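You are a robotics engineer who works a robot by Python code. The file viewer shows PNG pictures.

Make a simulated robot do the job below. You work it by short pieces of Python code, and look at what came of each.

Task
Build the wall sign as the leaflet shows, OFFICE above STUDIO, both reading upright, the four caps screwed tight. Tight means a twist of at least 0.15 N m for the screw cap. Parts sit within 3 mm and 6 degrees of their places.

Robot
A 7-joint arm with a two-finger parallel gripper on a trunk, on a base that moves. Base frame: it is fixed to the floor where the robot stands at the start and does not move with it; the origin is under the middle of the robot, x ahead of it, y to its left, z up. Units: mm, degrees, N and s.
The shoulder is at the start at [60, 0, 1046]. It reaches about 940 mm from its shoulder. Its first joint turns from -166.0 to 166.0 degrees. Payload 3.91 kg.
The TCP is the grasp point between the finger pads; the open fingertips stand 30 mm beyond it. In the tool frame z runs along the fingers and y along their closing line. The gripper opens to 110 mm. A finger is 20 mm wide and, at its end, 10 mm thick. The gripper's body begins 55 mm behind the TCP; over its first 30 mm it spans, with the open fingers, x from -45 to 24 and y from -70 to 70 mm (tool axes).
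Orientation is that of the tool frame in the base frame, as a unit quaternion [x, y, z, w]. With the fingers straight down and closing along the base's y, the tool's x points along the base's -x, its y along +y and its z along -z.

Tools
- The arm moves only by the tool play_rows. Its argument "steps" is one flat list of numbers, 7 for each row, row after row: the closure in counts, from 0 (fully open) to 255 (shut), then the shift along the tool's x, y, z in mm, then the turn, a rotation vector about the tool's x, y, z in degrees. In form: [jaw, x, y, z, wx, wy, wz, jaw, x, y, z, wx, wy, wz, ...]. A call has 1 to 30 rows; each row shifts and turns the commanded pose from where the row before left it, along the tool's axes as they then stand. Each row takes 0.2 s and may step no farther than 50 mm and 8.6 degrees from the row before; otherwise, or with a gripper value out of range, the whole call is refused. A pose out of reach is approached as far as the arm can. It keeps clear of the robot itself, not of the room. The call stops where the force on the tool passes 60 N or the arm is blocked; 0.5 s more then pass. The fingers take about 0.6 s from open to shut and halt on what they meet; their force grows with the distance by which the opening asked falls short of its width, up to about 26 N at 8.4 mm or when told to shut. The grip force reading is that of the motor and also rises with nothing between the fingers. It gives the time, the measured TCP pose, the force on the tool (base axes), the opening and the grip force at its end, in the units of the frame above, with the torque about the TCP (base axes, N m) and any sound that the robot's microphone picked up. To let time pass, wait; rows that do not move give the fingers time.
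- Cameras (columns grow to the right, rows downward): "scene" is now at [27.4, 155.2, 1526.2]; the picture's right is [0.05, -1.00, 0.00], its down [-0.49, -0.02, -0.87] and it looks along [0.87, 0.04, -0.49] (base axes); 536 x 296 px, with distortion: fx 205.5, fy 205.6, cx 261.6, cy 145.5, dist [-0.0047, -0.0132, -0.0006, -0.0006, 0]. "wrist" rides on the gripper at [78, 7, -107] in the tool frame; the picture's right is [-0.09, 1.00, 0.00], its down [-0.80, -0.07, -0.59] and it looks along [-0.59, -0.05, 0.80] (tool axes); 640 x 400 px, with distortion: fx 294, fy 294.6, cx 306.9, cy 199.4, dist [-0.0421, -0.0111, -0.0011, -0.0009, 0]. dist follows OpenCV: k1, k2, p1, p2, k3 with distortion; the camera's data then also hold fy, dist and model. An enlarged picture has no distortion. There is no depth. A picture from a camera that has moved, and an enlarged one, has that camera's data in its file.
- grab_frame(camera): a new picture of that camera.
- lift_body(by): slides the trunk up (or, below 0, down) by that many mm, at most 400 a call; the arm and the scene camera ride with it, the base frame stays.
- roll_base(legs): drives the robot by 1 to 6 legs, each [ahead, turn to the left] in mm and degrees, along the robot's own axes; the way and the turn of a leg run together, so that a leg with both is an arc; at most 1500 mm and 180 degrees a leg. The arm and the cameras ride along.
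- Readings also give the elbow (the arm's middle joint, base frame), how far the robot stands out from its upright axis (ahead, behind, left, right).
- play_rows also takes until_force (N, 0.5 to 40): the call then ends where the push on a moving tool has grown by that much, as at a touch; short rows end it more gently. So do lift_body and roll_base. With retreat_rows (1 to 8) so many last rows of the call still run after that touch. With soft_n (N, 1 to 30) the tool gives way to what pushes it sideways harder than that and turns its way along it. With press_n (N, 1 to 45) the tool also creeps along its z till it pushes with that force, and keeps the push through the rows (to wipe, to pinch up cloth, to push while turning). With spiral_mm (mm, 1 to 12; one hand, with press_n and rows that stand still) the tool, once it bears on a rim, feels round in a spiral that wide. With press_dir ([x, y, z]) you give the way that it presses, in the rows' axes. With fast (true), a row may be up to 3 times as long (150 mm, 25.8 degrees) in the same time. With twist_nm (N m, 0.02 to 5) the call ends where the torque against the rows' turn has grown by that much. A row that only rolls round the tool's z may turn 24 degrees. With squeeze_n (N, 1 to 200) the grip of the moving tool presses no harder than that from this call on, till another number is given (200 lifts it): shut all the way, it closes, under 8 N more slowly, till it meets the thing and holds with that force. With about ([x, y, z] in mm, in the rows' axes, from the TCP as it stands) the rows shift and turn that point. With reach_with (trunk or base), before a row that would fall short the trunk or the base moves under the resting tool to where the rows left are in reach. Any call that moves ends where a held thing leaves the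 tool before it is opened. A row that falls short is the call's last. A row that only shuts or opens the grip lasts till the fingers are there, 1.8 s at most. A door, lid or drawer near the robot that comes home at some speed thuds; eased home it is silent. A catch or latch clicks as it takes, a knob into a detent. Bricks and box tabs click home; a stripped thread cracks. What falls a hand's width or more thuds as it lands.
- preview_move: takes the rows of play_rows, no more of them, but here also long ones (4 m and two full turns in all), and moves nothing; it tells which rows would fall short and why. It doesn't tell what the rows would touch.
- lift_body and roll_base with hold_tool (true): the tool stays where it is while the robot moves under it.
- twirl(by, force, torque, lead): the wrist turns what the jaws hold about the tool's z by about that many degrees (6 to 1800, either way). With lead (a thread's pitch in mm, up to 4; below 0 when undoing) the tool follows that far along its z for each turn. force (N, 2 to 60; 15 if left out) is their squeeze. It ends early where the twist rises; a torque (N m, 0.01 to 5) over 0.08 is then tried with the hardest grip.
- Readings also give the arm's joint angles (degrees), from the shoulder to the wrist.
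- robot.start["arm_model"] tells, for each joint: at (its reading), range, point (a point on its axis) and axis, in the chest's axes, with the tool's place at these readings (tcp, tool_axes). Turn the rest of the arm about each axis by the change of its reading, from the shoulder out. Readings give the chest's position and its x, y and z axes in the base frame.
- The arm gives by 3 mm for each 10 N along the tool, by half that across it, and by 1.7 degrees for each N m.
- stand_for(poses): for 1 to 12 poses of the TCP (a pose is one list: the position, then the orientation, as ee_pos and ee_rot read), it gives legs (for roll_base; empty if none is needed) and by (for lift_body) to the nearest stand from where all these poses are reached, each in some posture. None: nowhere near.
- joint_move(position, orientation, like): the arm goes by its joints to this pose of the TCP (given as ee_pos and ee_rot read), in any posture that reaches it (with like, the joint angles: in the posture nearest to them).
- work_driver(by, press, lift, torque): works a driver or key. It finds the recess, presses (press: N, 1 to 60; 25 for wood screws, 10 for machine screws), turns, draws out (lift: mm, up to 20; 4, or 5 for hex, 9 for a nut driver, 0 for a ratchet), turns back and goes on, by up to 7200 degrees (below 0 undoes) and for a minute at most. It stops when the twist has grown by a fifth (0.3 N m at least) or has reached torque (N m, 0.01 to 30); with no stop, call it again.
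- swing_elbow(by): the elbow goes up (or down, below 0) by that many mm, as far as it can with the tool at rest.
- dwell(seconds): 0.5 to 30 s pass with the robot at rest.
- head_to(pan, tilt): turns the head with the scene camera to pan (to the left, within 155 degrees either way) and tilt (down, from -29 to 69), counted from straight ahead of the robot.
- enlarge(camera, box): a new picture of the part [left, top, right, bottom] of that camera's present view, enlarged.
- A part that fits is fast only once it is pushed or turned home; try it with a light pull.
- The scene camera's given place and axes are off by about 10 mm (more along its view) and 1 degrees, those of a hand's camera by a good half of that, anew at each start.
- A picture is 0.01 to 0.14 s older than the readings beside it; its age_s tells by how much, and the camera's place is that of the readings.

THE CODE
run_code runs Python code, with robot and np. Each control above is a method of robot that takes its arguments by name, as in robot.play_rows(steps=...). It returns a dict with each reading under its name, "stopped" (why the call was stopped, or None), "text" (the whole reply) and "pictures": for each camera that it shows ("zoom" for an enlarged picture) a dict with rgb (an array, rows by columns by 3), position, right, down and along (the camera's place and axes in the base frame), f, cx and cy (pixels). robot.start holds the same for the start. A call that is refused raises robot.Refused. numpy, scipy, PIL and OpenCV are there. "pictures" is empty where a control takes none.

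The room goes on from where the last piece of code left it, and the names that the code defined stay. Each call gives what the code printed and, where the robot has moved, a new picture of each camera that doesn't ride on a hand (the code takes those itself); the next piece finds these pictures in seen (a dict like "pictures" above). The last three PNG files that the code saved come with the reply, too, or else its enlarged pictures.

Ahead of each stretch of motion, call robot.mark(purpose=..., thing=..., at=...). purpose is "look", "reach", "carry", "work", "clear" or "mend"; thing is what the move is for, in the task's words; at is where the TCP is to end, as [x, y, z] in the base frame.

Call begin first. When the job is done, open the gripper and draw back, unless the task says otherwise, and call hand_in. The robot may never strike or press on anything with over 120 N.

Request:
begin()

```text
The code runs in /workdir/runs/start0.
clock: 0.0
ee_pos: [406.7, -61.0, 1167.4]
ee_rot: [0.0, 1.0, 0.001, 0.0]
wrist_force: [0.3, 0.3, 0.9]
ft_torque: [-0.02, 0.0, 0.05]
finger_gap: 109.9
gripper_force: 0.0
joint angles: [20.8, -5.1, 10.1, 110.1, 0.9, 74.9, -10.9]
elbow: [65.7, 4.8, 1426.3]
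trunk travel left (down, up): [-491.0, 119.0]
robot x, y, heading: [3.9, 0.1, 0.1]
stands out: [453.0, 250.0, 258.0, 258.0]
chest position: [0.3, -1.1, 1045.8]
chest axes: [[1.0, 0.0, 0.0], [0.0, 1.0, -0.0001], [0.0, 0.0001, 1.0]]
head pan, tilt: [2.8, 29.1]
at 0 s; pictures: scene
```

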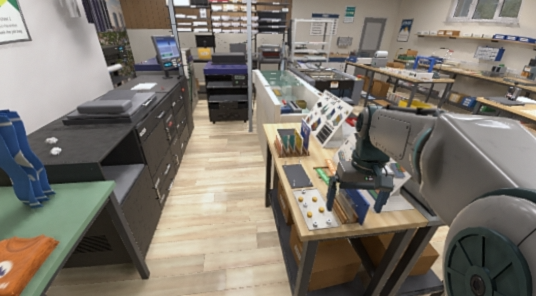

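```python
from PIL import Image
import json
print(robot.start['text'])
print(robot.start.keys())
print(robot.start['arm_model'])
def save(p,name):
    Image.fromarray(p['rgb']).save(name)
r=robot.enlarge(camera='scene',box=[250,90,430,250])
print(r['text'])
print({k:v for k,v in r['pictures']['zoom'].items() if k!='rgb'}, r['pictures']['zoom']['rgb'].shape)
save(r['pictures']['zoom'],'a.png')
r=robot.grab_frame(camera='wrist')
print({k:v for k,v in r['pictures']['wrist'].items() if k!='rgb'})
save(r['pictures']['wrist'],'b.png')
```

```text
clock: 0.0
ee_pos: [406.7, -61.0, 1167.4]
ee_rot: [0.0, 1.0, 0.001, 0.0]
wrist_force: [0.3, 0.3, 0.9]
ft_torque: [-0.02, 0.0, 0.05]
finger_gap: 109.9
gripper_force: 0.0
joint angles: [20.8, -5.1, 10.1, 110.1, 0.9, 74.9, -10.9]
elbow: [65.7, 4.8, 1426.3]
trunk travel left (down, up): [-491.0, 119.0]
robot x, y, heading: [3.9, 0.1, 0.1]
stands out: [453.0, 250.0, 258.0, 258.0]
chest position: [0.3, -1.1, 1045.8]
chest axes: [[1.0, 0.0, 0.0], [0.0, 1.0, -0.0001], [0.0, 0.0001, 1.0]]
head pan, tilt: [2.8, 29.1]
dict_keys(['stopped', 'text', 'clock', 'ee_pos', 'ee_rot', 'wrist_force', 'ft_torque', 'finger_gap', 'gripper_force', 'joint angles', 'elbow', 'trunk travel left (down, up)', 'robot x, y, heading', 'stands out', 'chest position', 'chest axes', 'head pan, tilt', 'pictures', 'arm_model'])
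{'at': [20.84, -5.06, 10.14, 110.06, 0.91, 74.9, -10.94], 'range': [[-164.0, 164.0], [-84.0, 118.0], [-147.0, 147.0], [2.0, 147.0], [-164.0, 164.0], [-115.0, 115.0], [-172.0, 172.0]], 'point': [[60.0, -0.1, -159.9], [60.0, -0.1, 0.1], [50.6, 3.5, 113.6], [65.7, 4.9, 381.9], [181.6, -17.0, 389.2], [407.2, -60.8, 327.3], [407.2, -60.8, 257.3]], 'axis': [[0.0, 0.0001, -1.0], [0.3558, 0.9346, 0.0001], [-0.0824, 0.0313, 0.9961], [0.1864, 0.9824, -0.0155], [0.9479, -0.1839, -0.2602], [0.1904, 0.9817, -0.0002], [0.0004, -0.0002, -1.0]], 'slides': [False, False, False, False, False, False, False], 'tcp': [407.3, -60.8, 122.3], 'tool_axes': [[-1.0, 0.0007, -0.0004], [0.0007, 1.0, -0.0002], [0.0004, -0.0002, -1.0]]}
1.80 times; it has an f, cx and cy of its own
{'position': array([  27.4,  155.2, 1526.2]), 'right': array([ 4.870e-02, -9.988e-01,  1.000e-04]), 'down': array([-0.4854, -0.0237, -0.874 ]), 'along': array([ 0.8729,  0.0425, -0.486 ]), 'f': 370.7, 'cx': 123.5, 'cy': 101.1, 'age_s': 0.113} (294, 536, 3)
{'position': array([ 330.7,  -53.5, 1274.2]), 'right': array([ 0.0887,  0.9961, -0.0012]), 'down': array([ 0.8003, -0.0705,  0.5954]), 'along': array([ 0.5929, -0.0538, -0.8035]), 'f': 294.0, 'cx': 306.9, 'cy': 199.4, 'fy': 294.6, 'dist': array([-0.0421, -0.0111, -0.0011, -0.0009,  0.    ]), 'model': 'radial', 'age_s': 0.097}
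at 0 s; pictures: a.png, b.png
```

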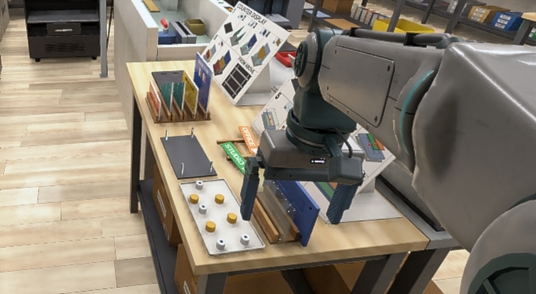

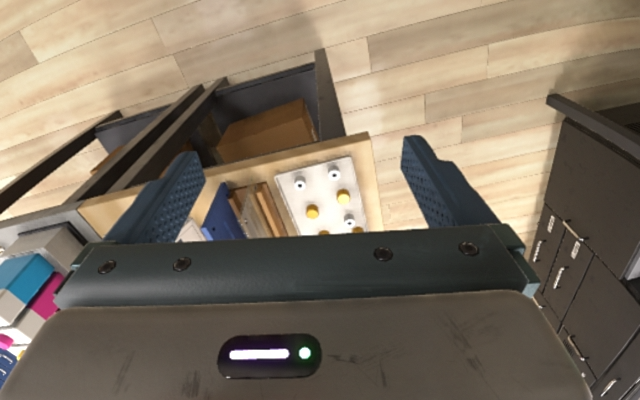

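```python
def zoom(box,name,cam='scene',scale=2):
    r=robot.enlarge(camera=cam,box=box)
    p=r['pictures']['zoom']
    im=Image.fromarray(p['rgb'])
    im=im.resize((im.width*scale,im.height*scale),Image.LANCZOS)
    im.save(name)
    print(name,r['text'],{k:v for k,v in p.items() if k!='rgb'},p['rgb'].shape)
    return p
z1=zoom([275,155,375,235],'a.png')
z2=zoom([265,85,365,165],'b.png')
z3=zoom([330,130,430,215],'c.png')
```

```text
a.png 3.64 times; it has an f, cx and cy of its own {'position': array([  27.4,  155.2, 1526.2]), 'right': array([ 4.870e-02, -9.988e-01,  1.000e-04]), 'down': array([-0.4854, -0.0237, -0.874 ]), 'along': array([ 0.8729,  0.0425, -0.486 ]), 'f': 748.2, 'cx': 35.4, 'cy': -34.8, 'age_s': 0.113} (294, 536, 3)
b.png 3.66 times; it has an f, cx and cy of its own {'position': array([  27.4,  155.2, 1526.2]), 'right': array([ 4.870e-02, -9.988e-01,  1.000e-04]), 'down': array([-0.4854, -0.0237, -0.874 ]), 'along': array([ 0.8729,  0.0425, -0.486 ]), 'f': 752.0, 'cx': 71.7, 'cy': 221.9, 'age_s': 0.113} (294, 536, 3)
c.png 3.41 times; it has an f, cx and cy of its own {'position': array([  27.4,  155.2, 1526.2]), 'right': array([ 4.870e-02, -9.988e-01,  1.000e-04]), 'down': array([-0.4854, -0.0237, -0.874 ]), 'along': array([ 0.8729,  0.0425, -0.486 ]), 'f': 700.5, 'cx': -140.1, 'cy': 52.8, 'age_s': 0.113} (294, 536, 3)
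at 0 s; pictures: a.png, b.png, c.png
```

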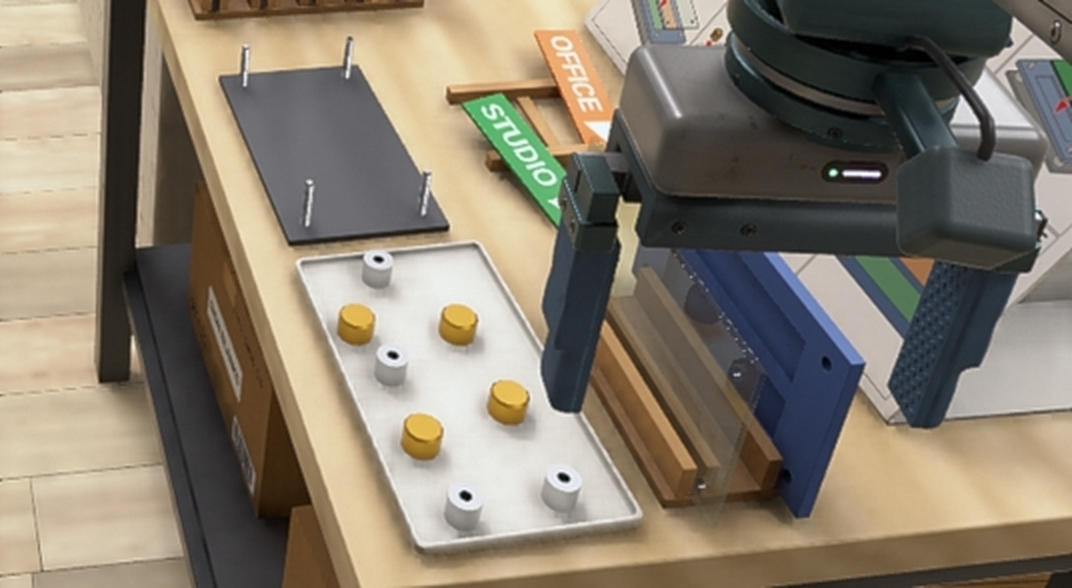

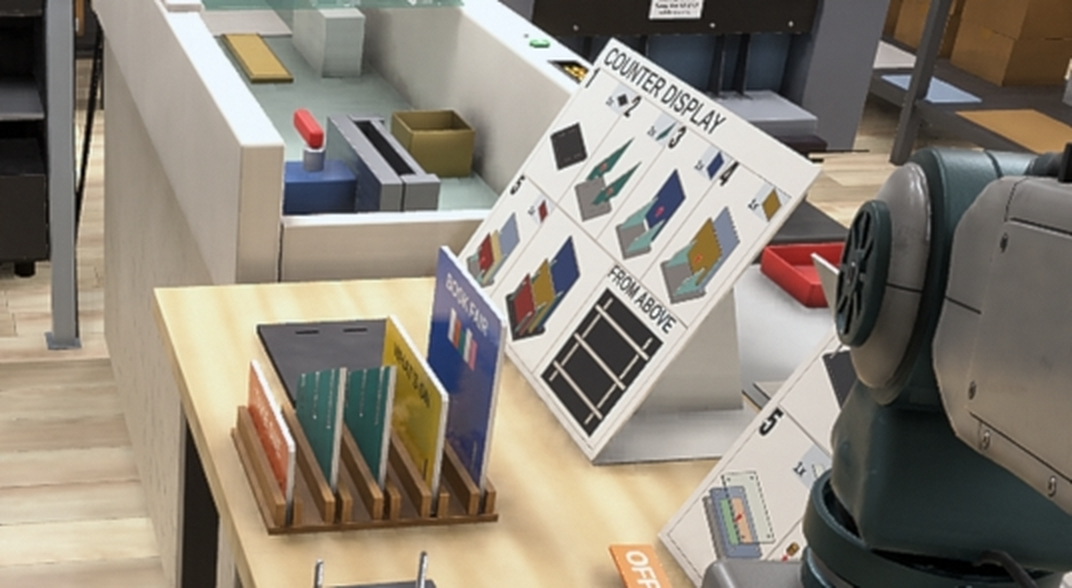

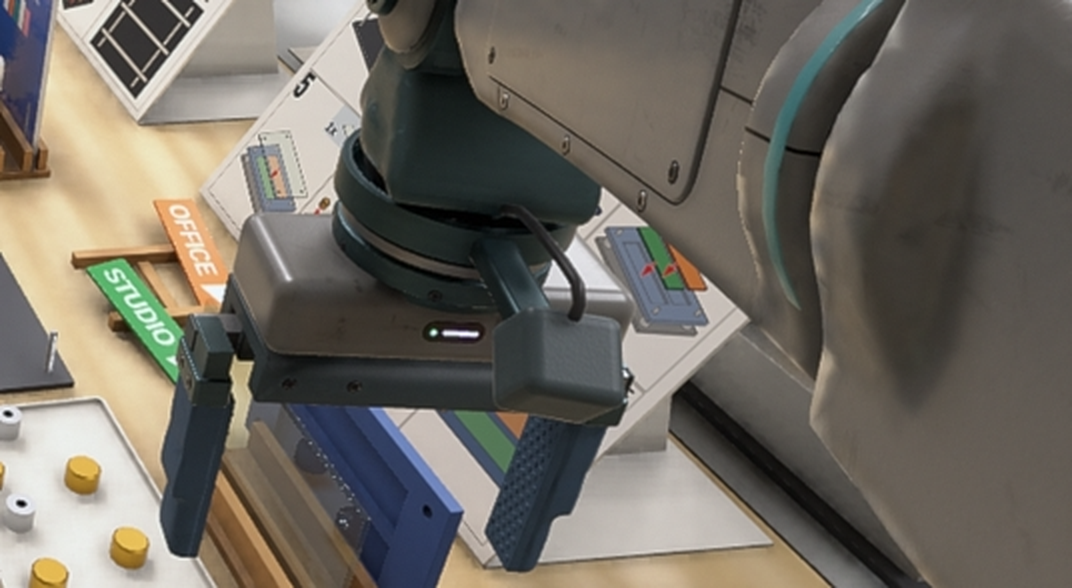

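```python
import cv2
from scipy.spatial.transform import Rotation as Rot
def ray(p,u,v):
    f=p['f']; fy=p.get('fy',f)
    if 'dist' in p and p['dist'] is not None:
        K=np.array([[f,0,p['cx']],[0,fy,p['cy']],[0,0,1.]])
        x,y=cv2.undistortPointsIter(np.array([[[u,v]]],float),K,np.array(p['dist'],float),None,None,(3,50,1e-9))[0,0]
    else:
        x=(u-p['cx'])/f; y=(v-p['cy'])/fy
    d=np.array(p['right'])*x+np.array(p['down'])*y+np.array(p['along'])
    return np.array(p['position'],float),d/np.linalg.norm(d)
def onz(p,u,v,z):
    o,d=ray(p,u,v); return o+d*(z-o[2])/d[2]
def tri(*obs):
    A=np.zeros((3,3));b=np.zeros(3);rs=[]
    for p,u,v in obs:
        o,d=ray(p,u,v);M=np.eye(3)-np.outer(d,d);A+=M;b+=M@o;rs.append((o,M))
    X=np.linalg.solve(A,b)
    return X,[round(float(np.linalg.norm(M@(X-o))),2) for o,M in rs]
def proj(p,X):
    X=np.atleast_2d(np.array(X,float))-p['position']
    c=np.stack([X@p['right'],X@p['down'],X@p['along']],1)
    f=p['f']; fy=p.get('fy',f)
    K=np.array([[f,0,p['cx']],[0,fy,p['cy']],[0,0,1.]])
    d=np.array(p['dist'],float) if p.get('dist') is not None else np.zeros(5)
    return cv2.projectPoints(c,np.zeros(3),np.zeros(3),K,d)[0][:,0]
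np.set_printoptions(precision=2,suppress=True,linewidth=160)
s0=robot.start['pictures']['scene']; w0=robot.grab_frame(camera='wrist')['pictures']['wrist']
print(tri((s0,301,237),(w0,368,133)))
print(tri((z1,464/2,496/2),(w0,335,175)))
print(tri((z1,562/2,477/2),(w0,300,185)))
save(s0,'a.png')
Image.fromarray(s0['rgb']).resize((1608,888),Image.LANCZOS).save('a.png')
```

```text
(array([531.11,  28.07, 852.6 ]), [7.9, 7.9])
(array([586.36, -29.44, 872.05]), [3.31, 3.31])
(array([604.55, -87.13, 867.62]), [4.49, 4.49])
at 0 s; pictures: a.png
```

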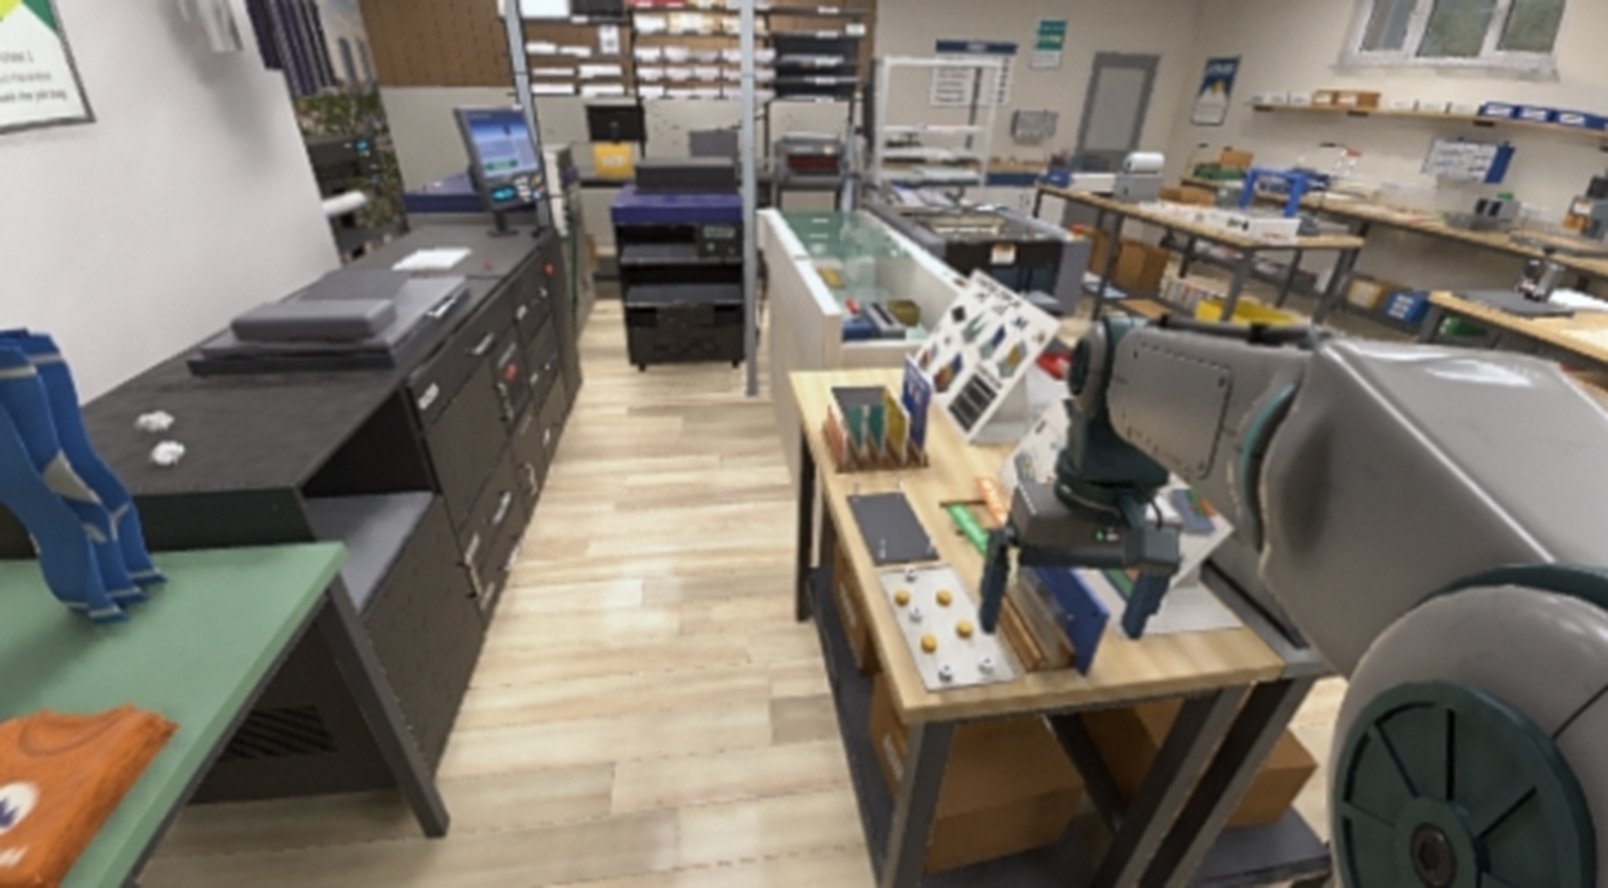

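```python
def S(u,v,z): return onz(s0,u/3-1/3,v/3-1/3,z)
for n,u,v,z in [('bench near',905,712,850),('bench far',790,372,850),('bench right',1283,662,850),('leg far',805,620,0),('green leg',437,834,0),('green corner',345,545,750),('printer a',435,775,0),('printer b',487,625,0),('printer c',580,385,0),('pole',752,395,0),('cart',632,368,0),('plate1',846,494,855),('plate2',903,491,855),('plate3',940,559,855),('plate4',876,565,855),('leaf',1145,632,850),('blue',1090,672,850)]:
    print(n,S(u,v,z))
for n,u,v,z in [('green leg',553,98,0),('printer a',563,122,0),('printer b',528,240,0)]:
    print(n,onz(w0,u,v,z))
```

```text
bench near [541.2   30.28 850.  ]
bench far [1617.77  220.9   850.  ]
bench right [ 640.45 -499.79  850.  ]
leg far [1524.43  163.99    0.  ]
green leg [ 793.46 1020.69    0.  ]
green corner [ 940.79 1073.14  750.  ]
printer a [ 936.53 1103.9     0.  ]
printer b [1449.25 1210.67    0.  ]
printer c [3356.22 1556.32    0.  ]
pole [3266.48  509.63    0.  ]
cart [3632.09 1314.06    0.  ]
plate1 [1015.29   87.33  855.  ]
plate2 [1030.91  -23.48  855.  ]
plate3 [832.1  -61.28 855.  ]
plate4 [812.11  45.8  855.  ]
leaf [ 689.41 -332.54  850.  ]
blue [ 614.06 -225.8   850.  ]
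green leg [ 808.86 1007.02    0.  ]
printer a [ 928.02 1102.75    0.  ]
printer b [1706.3  1205.93    0.  ]
at 0 s; pictures: none, as the robot has not moved
```

```python
from scipy.spatial.transform import Slerp
last=robot.start
def pose(r=None):
    r=r or last
    return np.array(r['ee_pos'],float),Rot.from_quat(r['ee_rot'])
def frame(z,y):
    z=np.array(z,float);z/=np.linalg.norm(z);y=np.array(y,float);y-=z*(y@z);y/=np.linalg.norm(y)
    return Rot.from_matrix(np.stack([np.cross(y,z),y,z],1))
def rel(p0,R0,p1,R1,jaw):
    return [float(jaw)]+list(map(float,R0.inv().apply(np.array(p1,float)-p0)))+list(map(float,(R0.inv()*R1).as_rotvec(degrees=True)))
def prev(wps,jaw=0):
    p,R=pose();st=[]
    for q,Q in wps:
        st+=rel(p,R,q,Q,jaw);p,R=np.array(q,float),Q
    return robot.preview_move(steps=st)['text']
for D in (400,450,500,550):
    print('D',D)
    for sy in (1,-1):
        Rv=frame([0,0,-1],[sy,0,0]); Rh=frame([1,0,0],[0,0,sy])
        print(sy,prev([([D+250,-130,1050],Rv),([D+250,-130,960],Rv),([D+250,-130,1050],Rv),([D+30,80,1000],Rh),([D+30,80,875],Rh)]))
```

```text
D 400
1 would fall short: row 4, 5 (row 4: joint 4 at its end (1 is at the shoulder); short by 107.0 mm and 32.0 degrees; the last pose is in reach with the trunk moved by 50.0 mm; with reach_with the robot looks for a place from which the rows are in reach)
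-1 would fall short: row 4, 5 (row 4: joint 4 at its end (1 is at the shoulder); short by 107.0 mm and 32.0 degrees; the last pose is in reach with the trunk moved by 50.0 mm; with reach_with the robot looks for a place from which the rows are in reach)
D 450
1 would fall short: row 4, 5 (row 4: joint 4 at its end (1 is at the shoulder); short by 70.0 mm and 20.0 degrees; another posture of the arm reaches the last pose; with reach_with the robot looks for a place from which the rows are in reach)
-1 would fall short: row 4, 5 (row 4: joint 4 at its end (1 is at the shoulder); short by 70.0 mm and 20.0 degrees; another posture of the arm reaches the last pose; with reach_with the robot looks for a place from which the rows are in reach)
D 500
1 would fall short: row 4 (row 4: joint 4 at its end (1 is at the shoulder); short by 7.0 mm and 2.0 degrees; another posture of the arm reaches the last pose; with reach_with the robot looks for a place from which the rows are in reach)
-1 would fall short: row 4 (row 4: joint 4 at its end (1 is at the shoulder); short by 7.0 mm and 2.0 degrees; another posture of the arm reaches the last pose; with reach_with the robot looks for a place from which the rows are in reach)
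D 550
1 would fall short: row 1, 2, 3 (row 1: the arm is stretched; short by 55.0 mm and 12.0 degrees; another posture of the arm reaches the last pose; with reach_with the robot looks for a place from which the rows are in reach)
-1 would fall short: row 1, 2, 3 (row 1: the arm is stretched; short by 56.0 mm and 12.0 degrees; another posture of the arm reaches the last pose; with reach_with the robot looks for a place from which the rows are in reach)
at 0 s; pictures: scene
```

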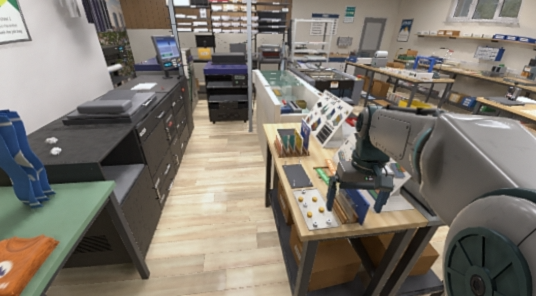

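```python
from scipy.optimize import least_squares
def sim(legs,s=(3.9,0.1,0.1)):
    x,y,h=s;pts=[]
    for a,t in legs:
        for i in range(100):
            hm=np.radians(h+t/200);x+=a/100*np.cos(hm);y+=a/100*np.sin(hm);h+=t/100;pts.append((x,y,h))
    return np.array(pts)
goal=np.array([676,531,-80])
def L(v): return [[80,v[0]],[v[1],-45],[80,-80.1+45-v[0]]]
so=least_squares(lambda v:sim(L(v))[-1,:2]-goal[:2],[65,700]);legs=L(so.x);print(legs)
pts=sim(legs);print(pts[-1],np.min(np.linalg.norm(pts[:,:2]-[541,30],axis=1)),np.min(np.linalg.norm(pts[:,:2]-[800,1010],axis=1)))
print(((pts[:,:2]-[541,30])@[-.174,.985]).max())
```

```text
[[80, np.float64(66.12150866683824)], [np.float64(777.8126860093299), -45], [80, np.float64(-101.22150866683823)]]
[676. 531. -80.] 409.4278000101777 469.94493332807946
515.3045582090272
at 0 s; pictures: none, as the robot has not moved
```

```python
robot.mark(purpose='reach',thing='wall sign parts on the bench',at=[686,124,1167])
last=robot.roll_base(legs=[[80,66.1],[778,-45],[80,-101.2]]);print(last['text'])
last=robot.head_to(pan=-8,tilt=46);print(last['text'])
```

```text
clock: 11.3
ee_pos: [674.7, 122.0, 1168.3]
ee_rot: [0.631, 0.776, 0.0, -0.001]
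wrist_force: [1.0, -0.9, -0.5]
ft_torque: [0.04, -0.01, -0.01]
finger_gap: 109.9
gripper_force: 0.1
joint angles: [20.8, -5.1, 10.1, 110.1, 0.9, 74.9, -10.9]
elbow: [670.5, 472.0, 1426.5]
trunk travel left (down, up): [-491.0, 119.0]
robot x, y, heading: [649.5, 534.1, -78.2]
stands out: [452.0, 258.0, 258.0, 258.0]
chest position: [651.9, 532.9, 1045.9]
chest axes: [[0.2048, -0.9788, 0.0001], [0.9788, 0.2048, -0.0002], [0.0002, 0.0001, 1.0]]
head pan, tilt: [2.8, 29.1]
clock: 12.5
ee_pos: [674.5, 121.9, 1168.3]
ee_rot: [0.631, 0.776, 0.0, -0.001]
wrist_force: [-0.1, 0.9, -0.1]
ft_torque: [-0.03, -0.03, -0.02]
finger_gap: 109.9
gripper_force: 0.1
joint angles: [20.8, -5.1, 10.1, 110.1, 0.9, 74.9, -10.9]
elbow: [670.5, 472.0, 1426.5]
trunk travel left (down, up): [-491.0, 119.0]
robot x, y, heading: [649.5, 534.1, -78.2]
stands out: [452.0, 258.0, 258.0, 258.0]
chest position: [651.8, 532.8, 1045.9]
chest axes: [[0.2049, -0.9788, 0.0], [0.9788, 0.2049, -0.0001], [0.0001, 0.0, 1.0]]
head pan, tilt: [-7.9, 46.1]
at 12 s; pictures: scene
```

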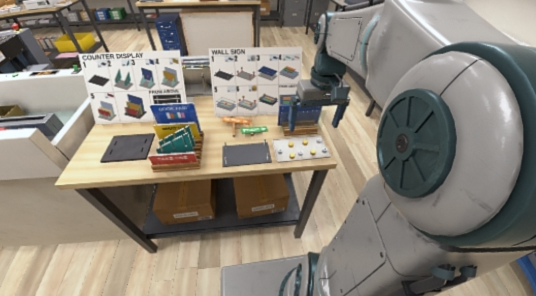

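```python
s1=seen['scene']
zl1=zoom([205,44,265,84],'a.png')
zl2=zoom([250,48,310,88],'b.png')
zl3=zoom([205,75,305,122],'c.png')
```

```text
a.png 7.31 times; it has an f, cx and cy of its own {'position': array([ 789.2,  547.7, 1497.1]), 'right': array([-1.  , -0.07,  0.  ]), 'down': array([-0.05,  0.72, -0.69]), 'along': array([ 0.05, -0.69, -0.72]), 'f': 1502.1, 'cx': 462.7, 'cy': 742.8, 'age_s': 0.115} (294, 536, 3)
b.png 7.31 times; it has an f, cx and cy of its own {'position': array([ 789.2,  547.7, 1497.1]), 'right': array([-1.  , -0.07,  0.  ]), 'down': array([-0.05,  0.72, -0.69]), 'along': array([ 0.05, -0.69, -0.72]), 'f': 1502.1, 'cx': 132.9, 'cy': 713.3, 'age_s': 0.115} (294, 536, 3)
c.png 5.36 times; it has an f, cx and cy of its own {'position': array([ 789.2,  547.7, 1497.1]), 'right': array([-1.  , -0.07,  0.  ]), 'down': array([-0.05,  0.72, -0.69]), 'along': array([ 0.05, -0.69, -0.72]), 'f': 1100.6, 'cx': 303.1, 'cy': 398.3, 'age_s': 0.115} (294, 536, 3)
at 12 s; pictures: a.png, b.png, c.png
```

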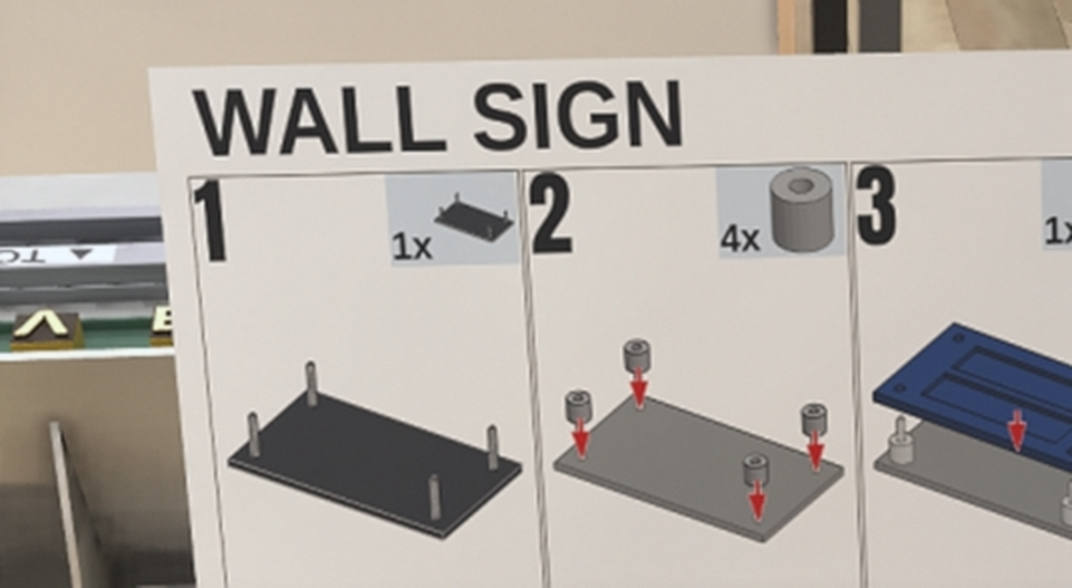

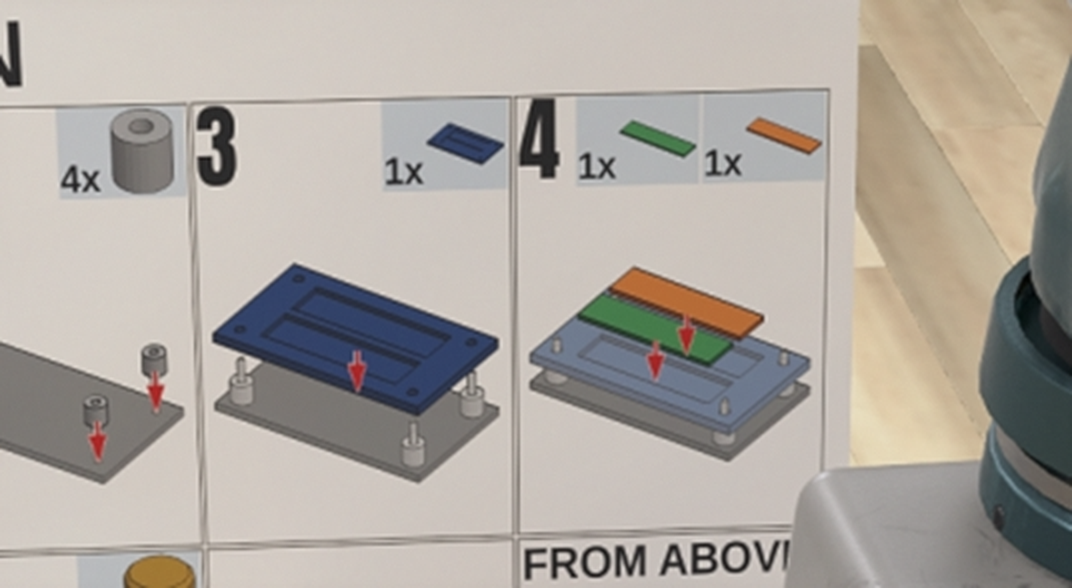

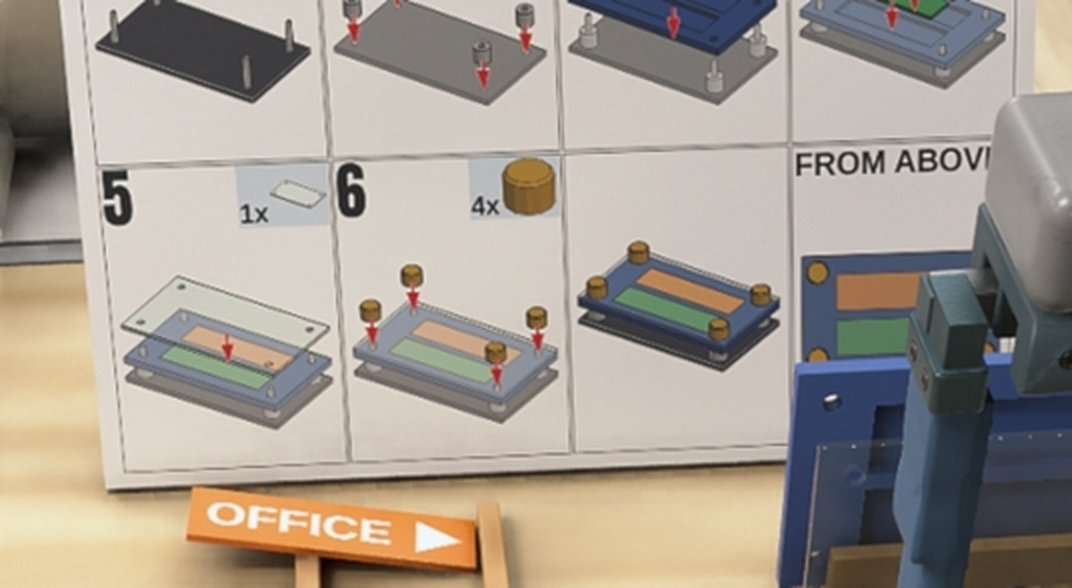

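```python
zp=zoom([212,112,282,170],'a.png')
zt=zoom([265,125,340,170],'b.png')
zr=zoom([265,90,340,140],'c.png')
```

```text
a.png 5.05 times; it has an f, cx and cy of its own {'position': array([ 789.2,  547.7, 1497.1]), 'right': array([-1.  , -0.07,  0.  ]), 'down': array([-0.05,  0.72, -0.69]), 'along': array([ 0.05, -0.69, -0.72]), 'f': 1038.8, 'cx': 341.7, 'cy': 169.4, 'age_s': 0.115} (294, 536, 3)
b.png 6.52 times; it has an f, cx and cy of its own {'position': array([ 789.2,  547.7, 1497.1]), 'right': array([-1.  , -0.07,  0.  ]), 'down': array([-0.05,  0.72, -0.69]), 'along': array([ 0.05, -0.69, -0.72]), 'f': 1339.8, 'cx': 0.7, 'cy': 133.5, 'age_s': 0.115} (294, 536, 3)
c.png 5.86 times; it has an f, cx and cy of its own {'position': array([ 789.2,  547.7, 1497.1]), 'right': array([-1.  , -0.07,  0.  ]), 'down': array([-0.05,  0.72, -0.69]), 'along': array([ 0.05, -0.69, -0.72]), 'f': 1204.1, 'cx': 27.7, 'cy': 325.6, 'age_s': 0.115} (294, 536, 3)
at 12 s; pictures: a.png, b.png, c.png
```

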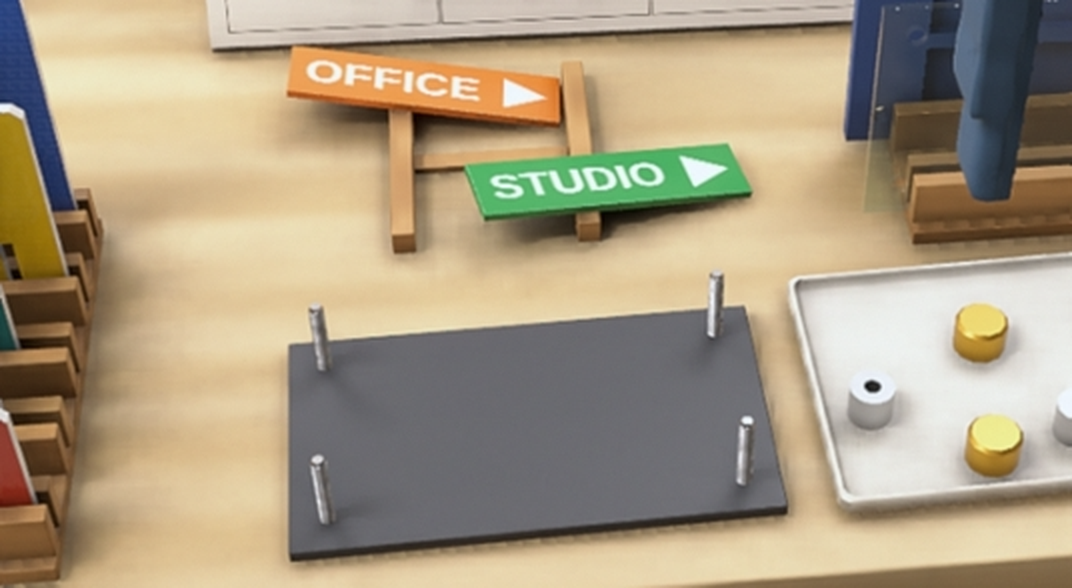

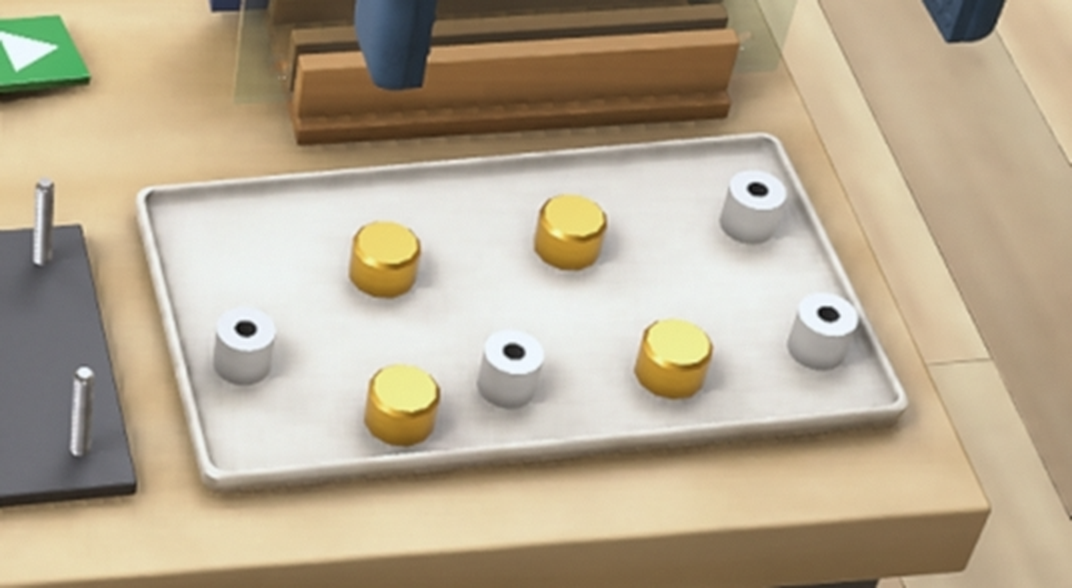

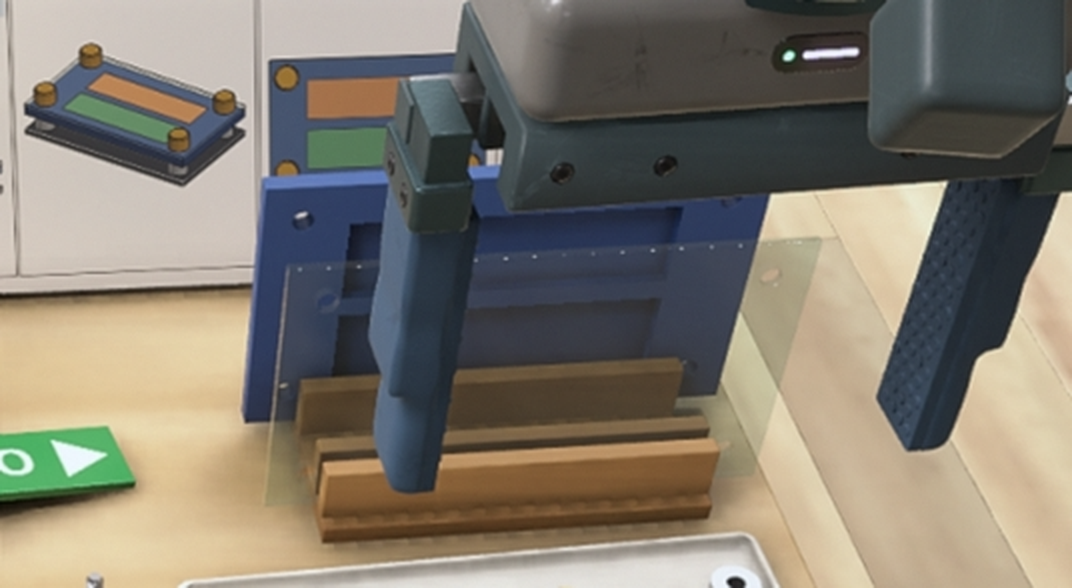

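```python
w1=robot.grab_frame(camera='wrist')['pictures']['wrist']
Image.fromarray(w1['rgb']).resize((1280,800),Image.LANCZOS).save('a.png')
print({k:(v.tolist() if hasattr(v,'tolist') else v) for k,v in w1.items() if k!='rgb'})
print(last['ee_pos'],list(last['ee_rot']),list(last['joint angles']))
```

```text
{'position': [666.2, 199.4, 1273.3], 'right': [0.9931, 0.1176, -0.0003], 'down': [0.0947, -0.7985, 0.5945], 'along': [0.0697, -0.5904, -0.8041], 'f': 294.0, 'cx': 306.9, 'cy': 199.4, 'fy': 294.6, 'dist': [-0.0421, -0.0111, -0.0011, -0.0009, 0.0], 'model': 'radial', 'age_s': 0.099}
[674.5, 121.9, 1168.3] [0.631, 0.776, 0.0, -0.001] [20.8, -5.1, 10.1, 110.1, 0.9, 74.9, -10.9]
at 12 s; pictures: a.png
```

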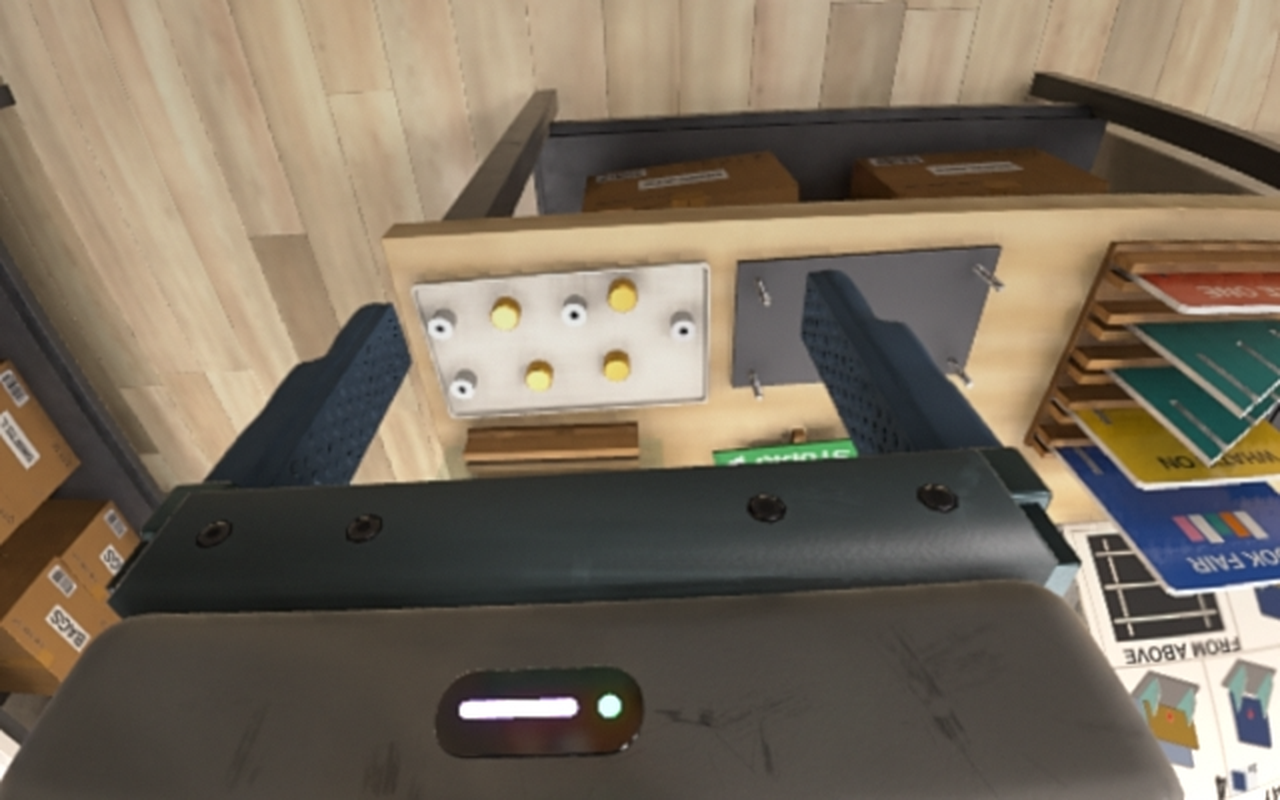

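```python
from PIL import ImageDraw
def h(u,v,s=2): return ((u+.5)/s-.5,(v+.5)/s-.5)
P={}
for n,a,pa,b in [('sp1',(246,328),zt,(683,330)),('sp2',(513,351),zt,(574,315)),('sp3',(828,313),zt,(439,328)),('sp4',(757,189),zt,(462,389)),
  ('stNR',(747,421),zp,(767,302)),('stFR',(717,276),zp,(758,396)),('stNL',(318,460),zp,(999,287)),('stFL',(315,309),zp,(968,383)),
  ('c1',(403,388),zt,(623,300)),('c2',(386,243),zt,(616,370)),('c3',(677,343),zt,(505,318)),('c4',(573,216),zt,(539,380)),
  ('bNR',(787,507),zp,(738,262)),('bFR',(744,306),zp,(732,387)),('bNL',(290,553),zp,(1000,247))]:
    X,e=tri((pa,*h(*a)),(w1,*h(*b)));P[n]=X;print(n,X,e)
def zat(cam,X,mm=40,full=None):
    full=full or robot.grab_frame(camera=cam)['pictures'][cam]
    u,v=proj(full,X)[0];d=(np.array(X)-full['position'])@full['along']
    H,W=full['rgb'].shape[:2]
    hh=max(mm/2*full['f']/d,H/2/8);hw=hh*W/H
    hh=min(hh,H/2);hw=min(hw,W/2)
    u=min(max(u,hw),W-hw);v=min(max(v,hh),H-hh)
    p=robot.enlarge(camera=cam,box=[int(round(u-hw)),int(round(v-hh)),int(round(u+hw)),int(round(v+hh))])['pictures']['zoom']
    p['cam']=cam
    return p
def sheet(items,name,size=80,sc=4,cols=4,marks=True):
    # items: (label,pic,(u,v))
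    n=len(items);rows=(n+cols-1)//cols
    im=Image.new('RGB',(cols*size*sc,rows*size*sc))
    org=[]
    for i,(lab,p,(u,v)) in enumerate(items):
        x0=int(round(u))-size//2;y0=int(round(v))-size//2
        t=Image.fromarray(p['rgb']).crop((x0,y0,x0+size,y0+size)).resize((size*sc,size*sc),Image.BICUBIC)
        d=ImageDraw.Draw(t);d.text((3,3),lab,fill=(255,0,0))
        if marks:
            a,b=(u-x0+.5)*sc-.5,(v-y0+.5)*sc-.5
            d.line([a-5,b,a+5,b],fill=(255,0,0));d.line([a,b-5,a,b+5],fill=(255,0,0))
        im.paste(t,((i%cols)*size*sc,(i//cols)*size*sc));org.append((x0,y0))
    im.save(name)
    def back(U,V):
        i=int(V//(size*sc))*cols+int(U//(size*sc));x0,y0=org[i]
        return items[i][1],x0+(U%(size*sc)+.5)/sc-.5,y0+(V%(size*sc)+.5)/sc-.5
    return back
Z1={}
for n in P:
    for cam,f in (('scene',s1),('wrist',w1)):
        Z1[n,cam]=zat(cam,P[n],40,f)
sp=['sp1','sp2','sp3','sp4'];st=['stNR','stFR','stNL','stFL']
bk1=sheet([(n+c,Z1[n,c],proj(Z1[n,c],P[n])[0]) for c in ('scene','wrist') for n in sp],'a.png',160,2)
bk2=sheet([(n+c,Z1[n,c],proj(Z1[n,c],P[n])[0]) for c in ('scene','wrist') for n in st],'b.png',160,2)
```

```text
sp1 [748.61 -21.53 879.13] [4.37, 4.37]
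sp2 [665.14 -16.94 880.79] [4.81, 4.81]
sp3 [567.82 -31.44 892.15] [5.54, 5.54]
sp4 [580.71 -92.11 884.49] [5.37, 5.37]
stNR [798.58  20.25 901.22] [3.89, 3.89]
stFR [815.71 -65.58 894.07] [3.37, 3.37]
stNL [958.5   53.17 903.37] [3.79, 3.79]
stFL [976.64 -29.25 900.15] [3.1, 3.1]
c1 [699.87  -1.77 877.82] [4.34, 4.34]
c2 [702.55 -68.91 872.14] [4.59, 4.59]
c3 [613.89 -24.33 881.44] [4.73, 4.73]
c4 [640.84 -83.46 875.2 ] [4.65, 4.65]
bNR [780.98  33.16 866.61] [4.34, 4.34]
bFR [804.28 -82.64 859.88] [3.72, 3.72]
bNL [970.34  70.46 868.51] [3.67, 3.67]
at 12 s; pictures: a.png, b.png
```

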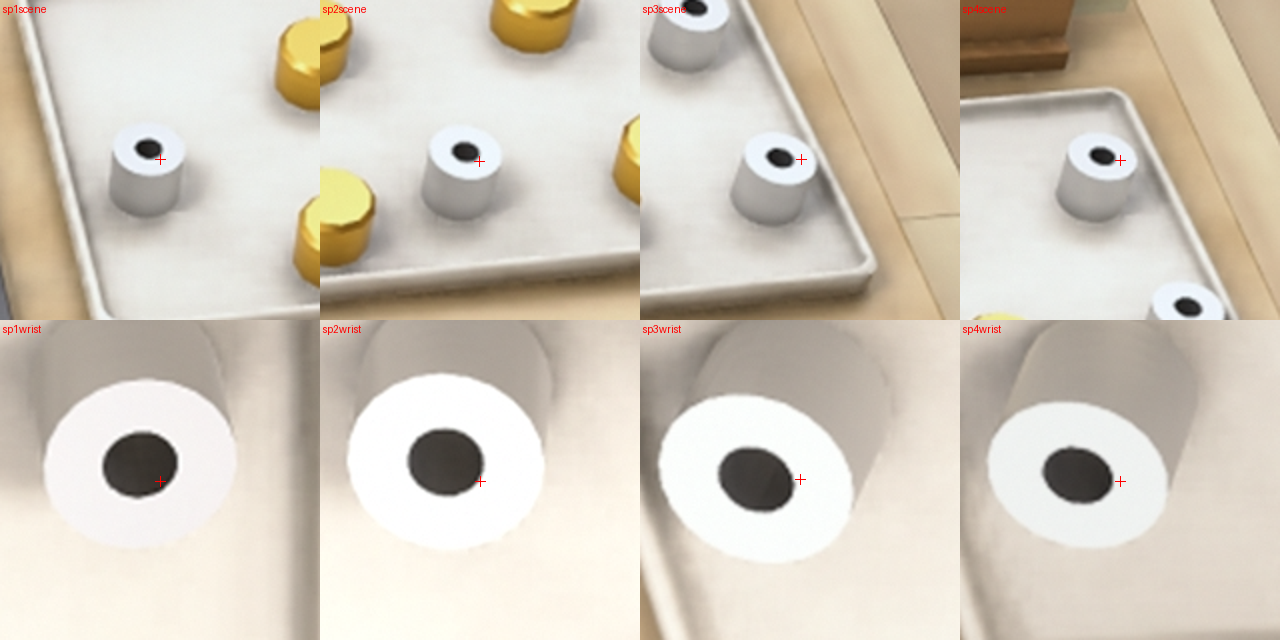

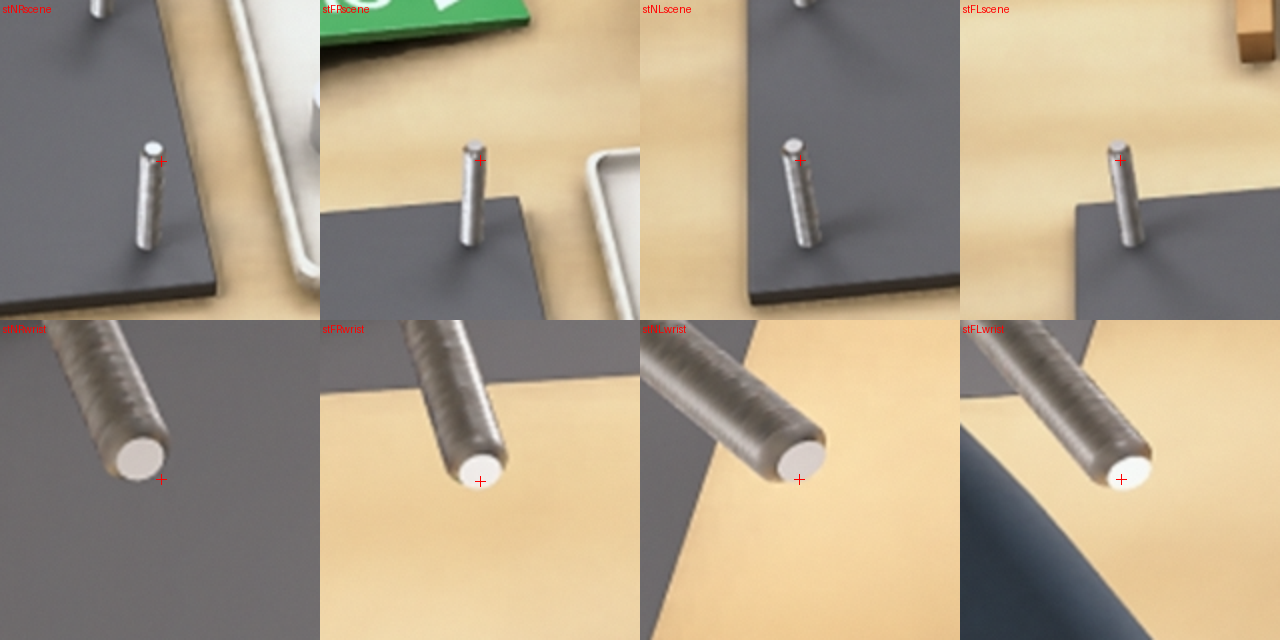

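```python
p0,R0=pose()
# nominal mount from start & present readings
def camR(p):
    M=np.stack([p['right'],p['down'],p['along']],1);return Rot.from_matrix(M)
for r_,w_ in ((robot.start,w0),(last,w1)):
    p_,R_=pose(r_);print(R_.inv().apply(w_['position']-p_),(R_.inv()*camR(w_)).as_rotvec(degrees=True))
F1={}
for sgn in (1,-1):
    X=p0+R0.apply([0,55*sgn,10])
    F1[sgn,'wrist']=zat('wrist',X,70,w1);F1[sgn,'scene']=zat('scene',X,70,s1)
def overlay(p,pts,sc=2,lines=None):
    im=Image.fromarray(p['rgb']);im=im.resize((im.width*sc,im.height*sc),Image.BICUBIC);d=ImageDraw.Draw(im)
    if len(pts):
      for u,v in proj(p,pts):
        a,b=(u+.5)*sc-.5,(v+.5)*sc-.5
        d.line([a-4,b,a+4,b],fill=(255,0,0));d.line([a,b-4,a,b+4],fill=(255,0,0))
    for l in (lines or []):
        q=(proj(p,l)+.5)*sc-.5;d.line([tuple(x) for x in q],fill=(255,0,255))
    return im
def vstack(ims,name,hor=False):
    if hor:
        W=sum(i.width for i in ims);H=max(i.height for i in ims)
    else:
        W=max(i.width for i in ims);H=sum(i.height for i in ims)
    o=Image.new('RGB',(W,H));k=0
    for i in ims:
        o.paste(i,(k,0) if hor else (0,k));k+=i.width if hor else i.height
    if name:o.save(name)
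    return o
def bright(p,g=0.6):
    q=dict(p);q['rgb']=(255*(p['rgb']/255.)**g).astype(np.uint8);return q
fp=lambda s:[p0+R0.apply([x,55*s,z]) for x in(-10,10) for z in (30,0)]
overlay(bright(F1[1,'wrist']),fp(1)).save('a.png');overlay(bright(F1[-1,'wrist']),fp(-1)).save('b.png')
vstack([overlay(bright(F1[s,'scene']),fp(s)) for s in(1,-1)],'c.png')
```

```text
[  76.      7.71 -106.78] [-27.5  -30.35  91.46]
[  77.73    7.55 -104.89] [-27.73 -30.16  91.47]
at 12 s; pictures: a.png, b.png, c.png
```

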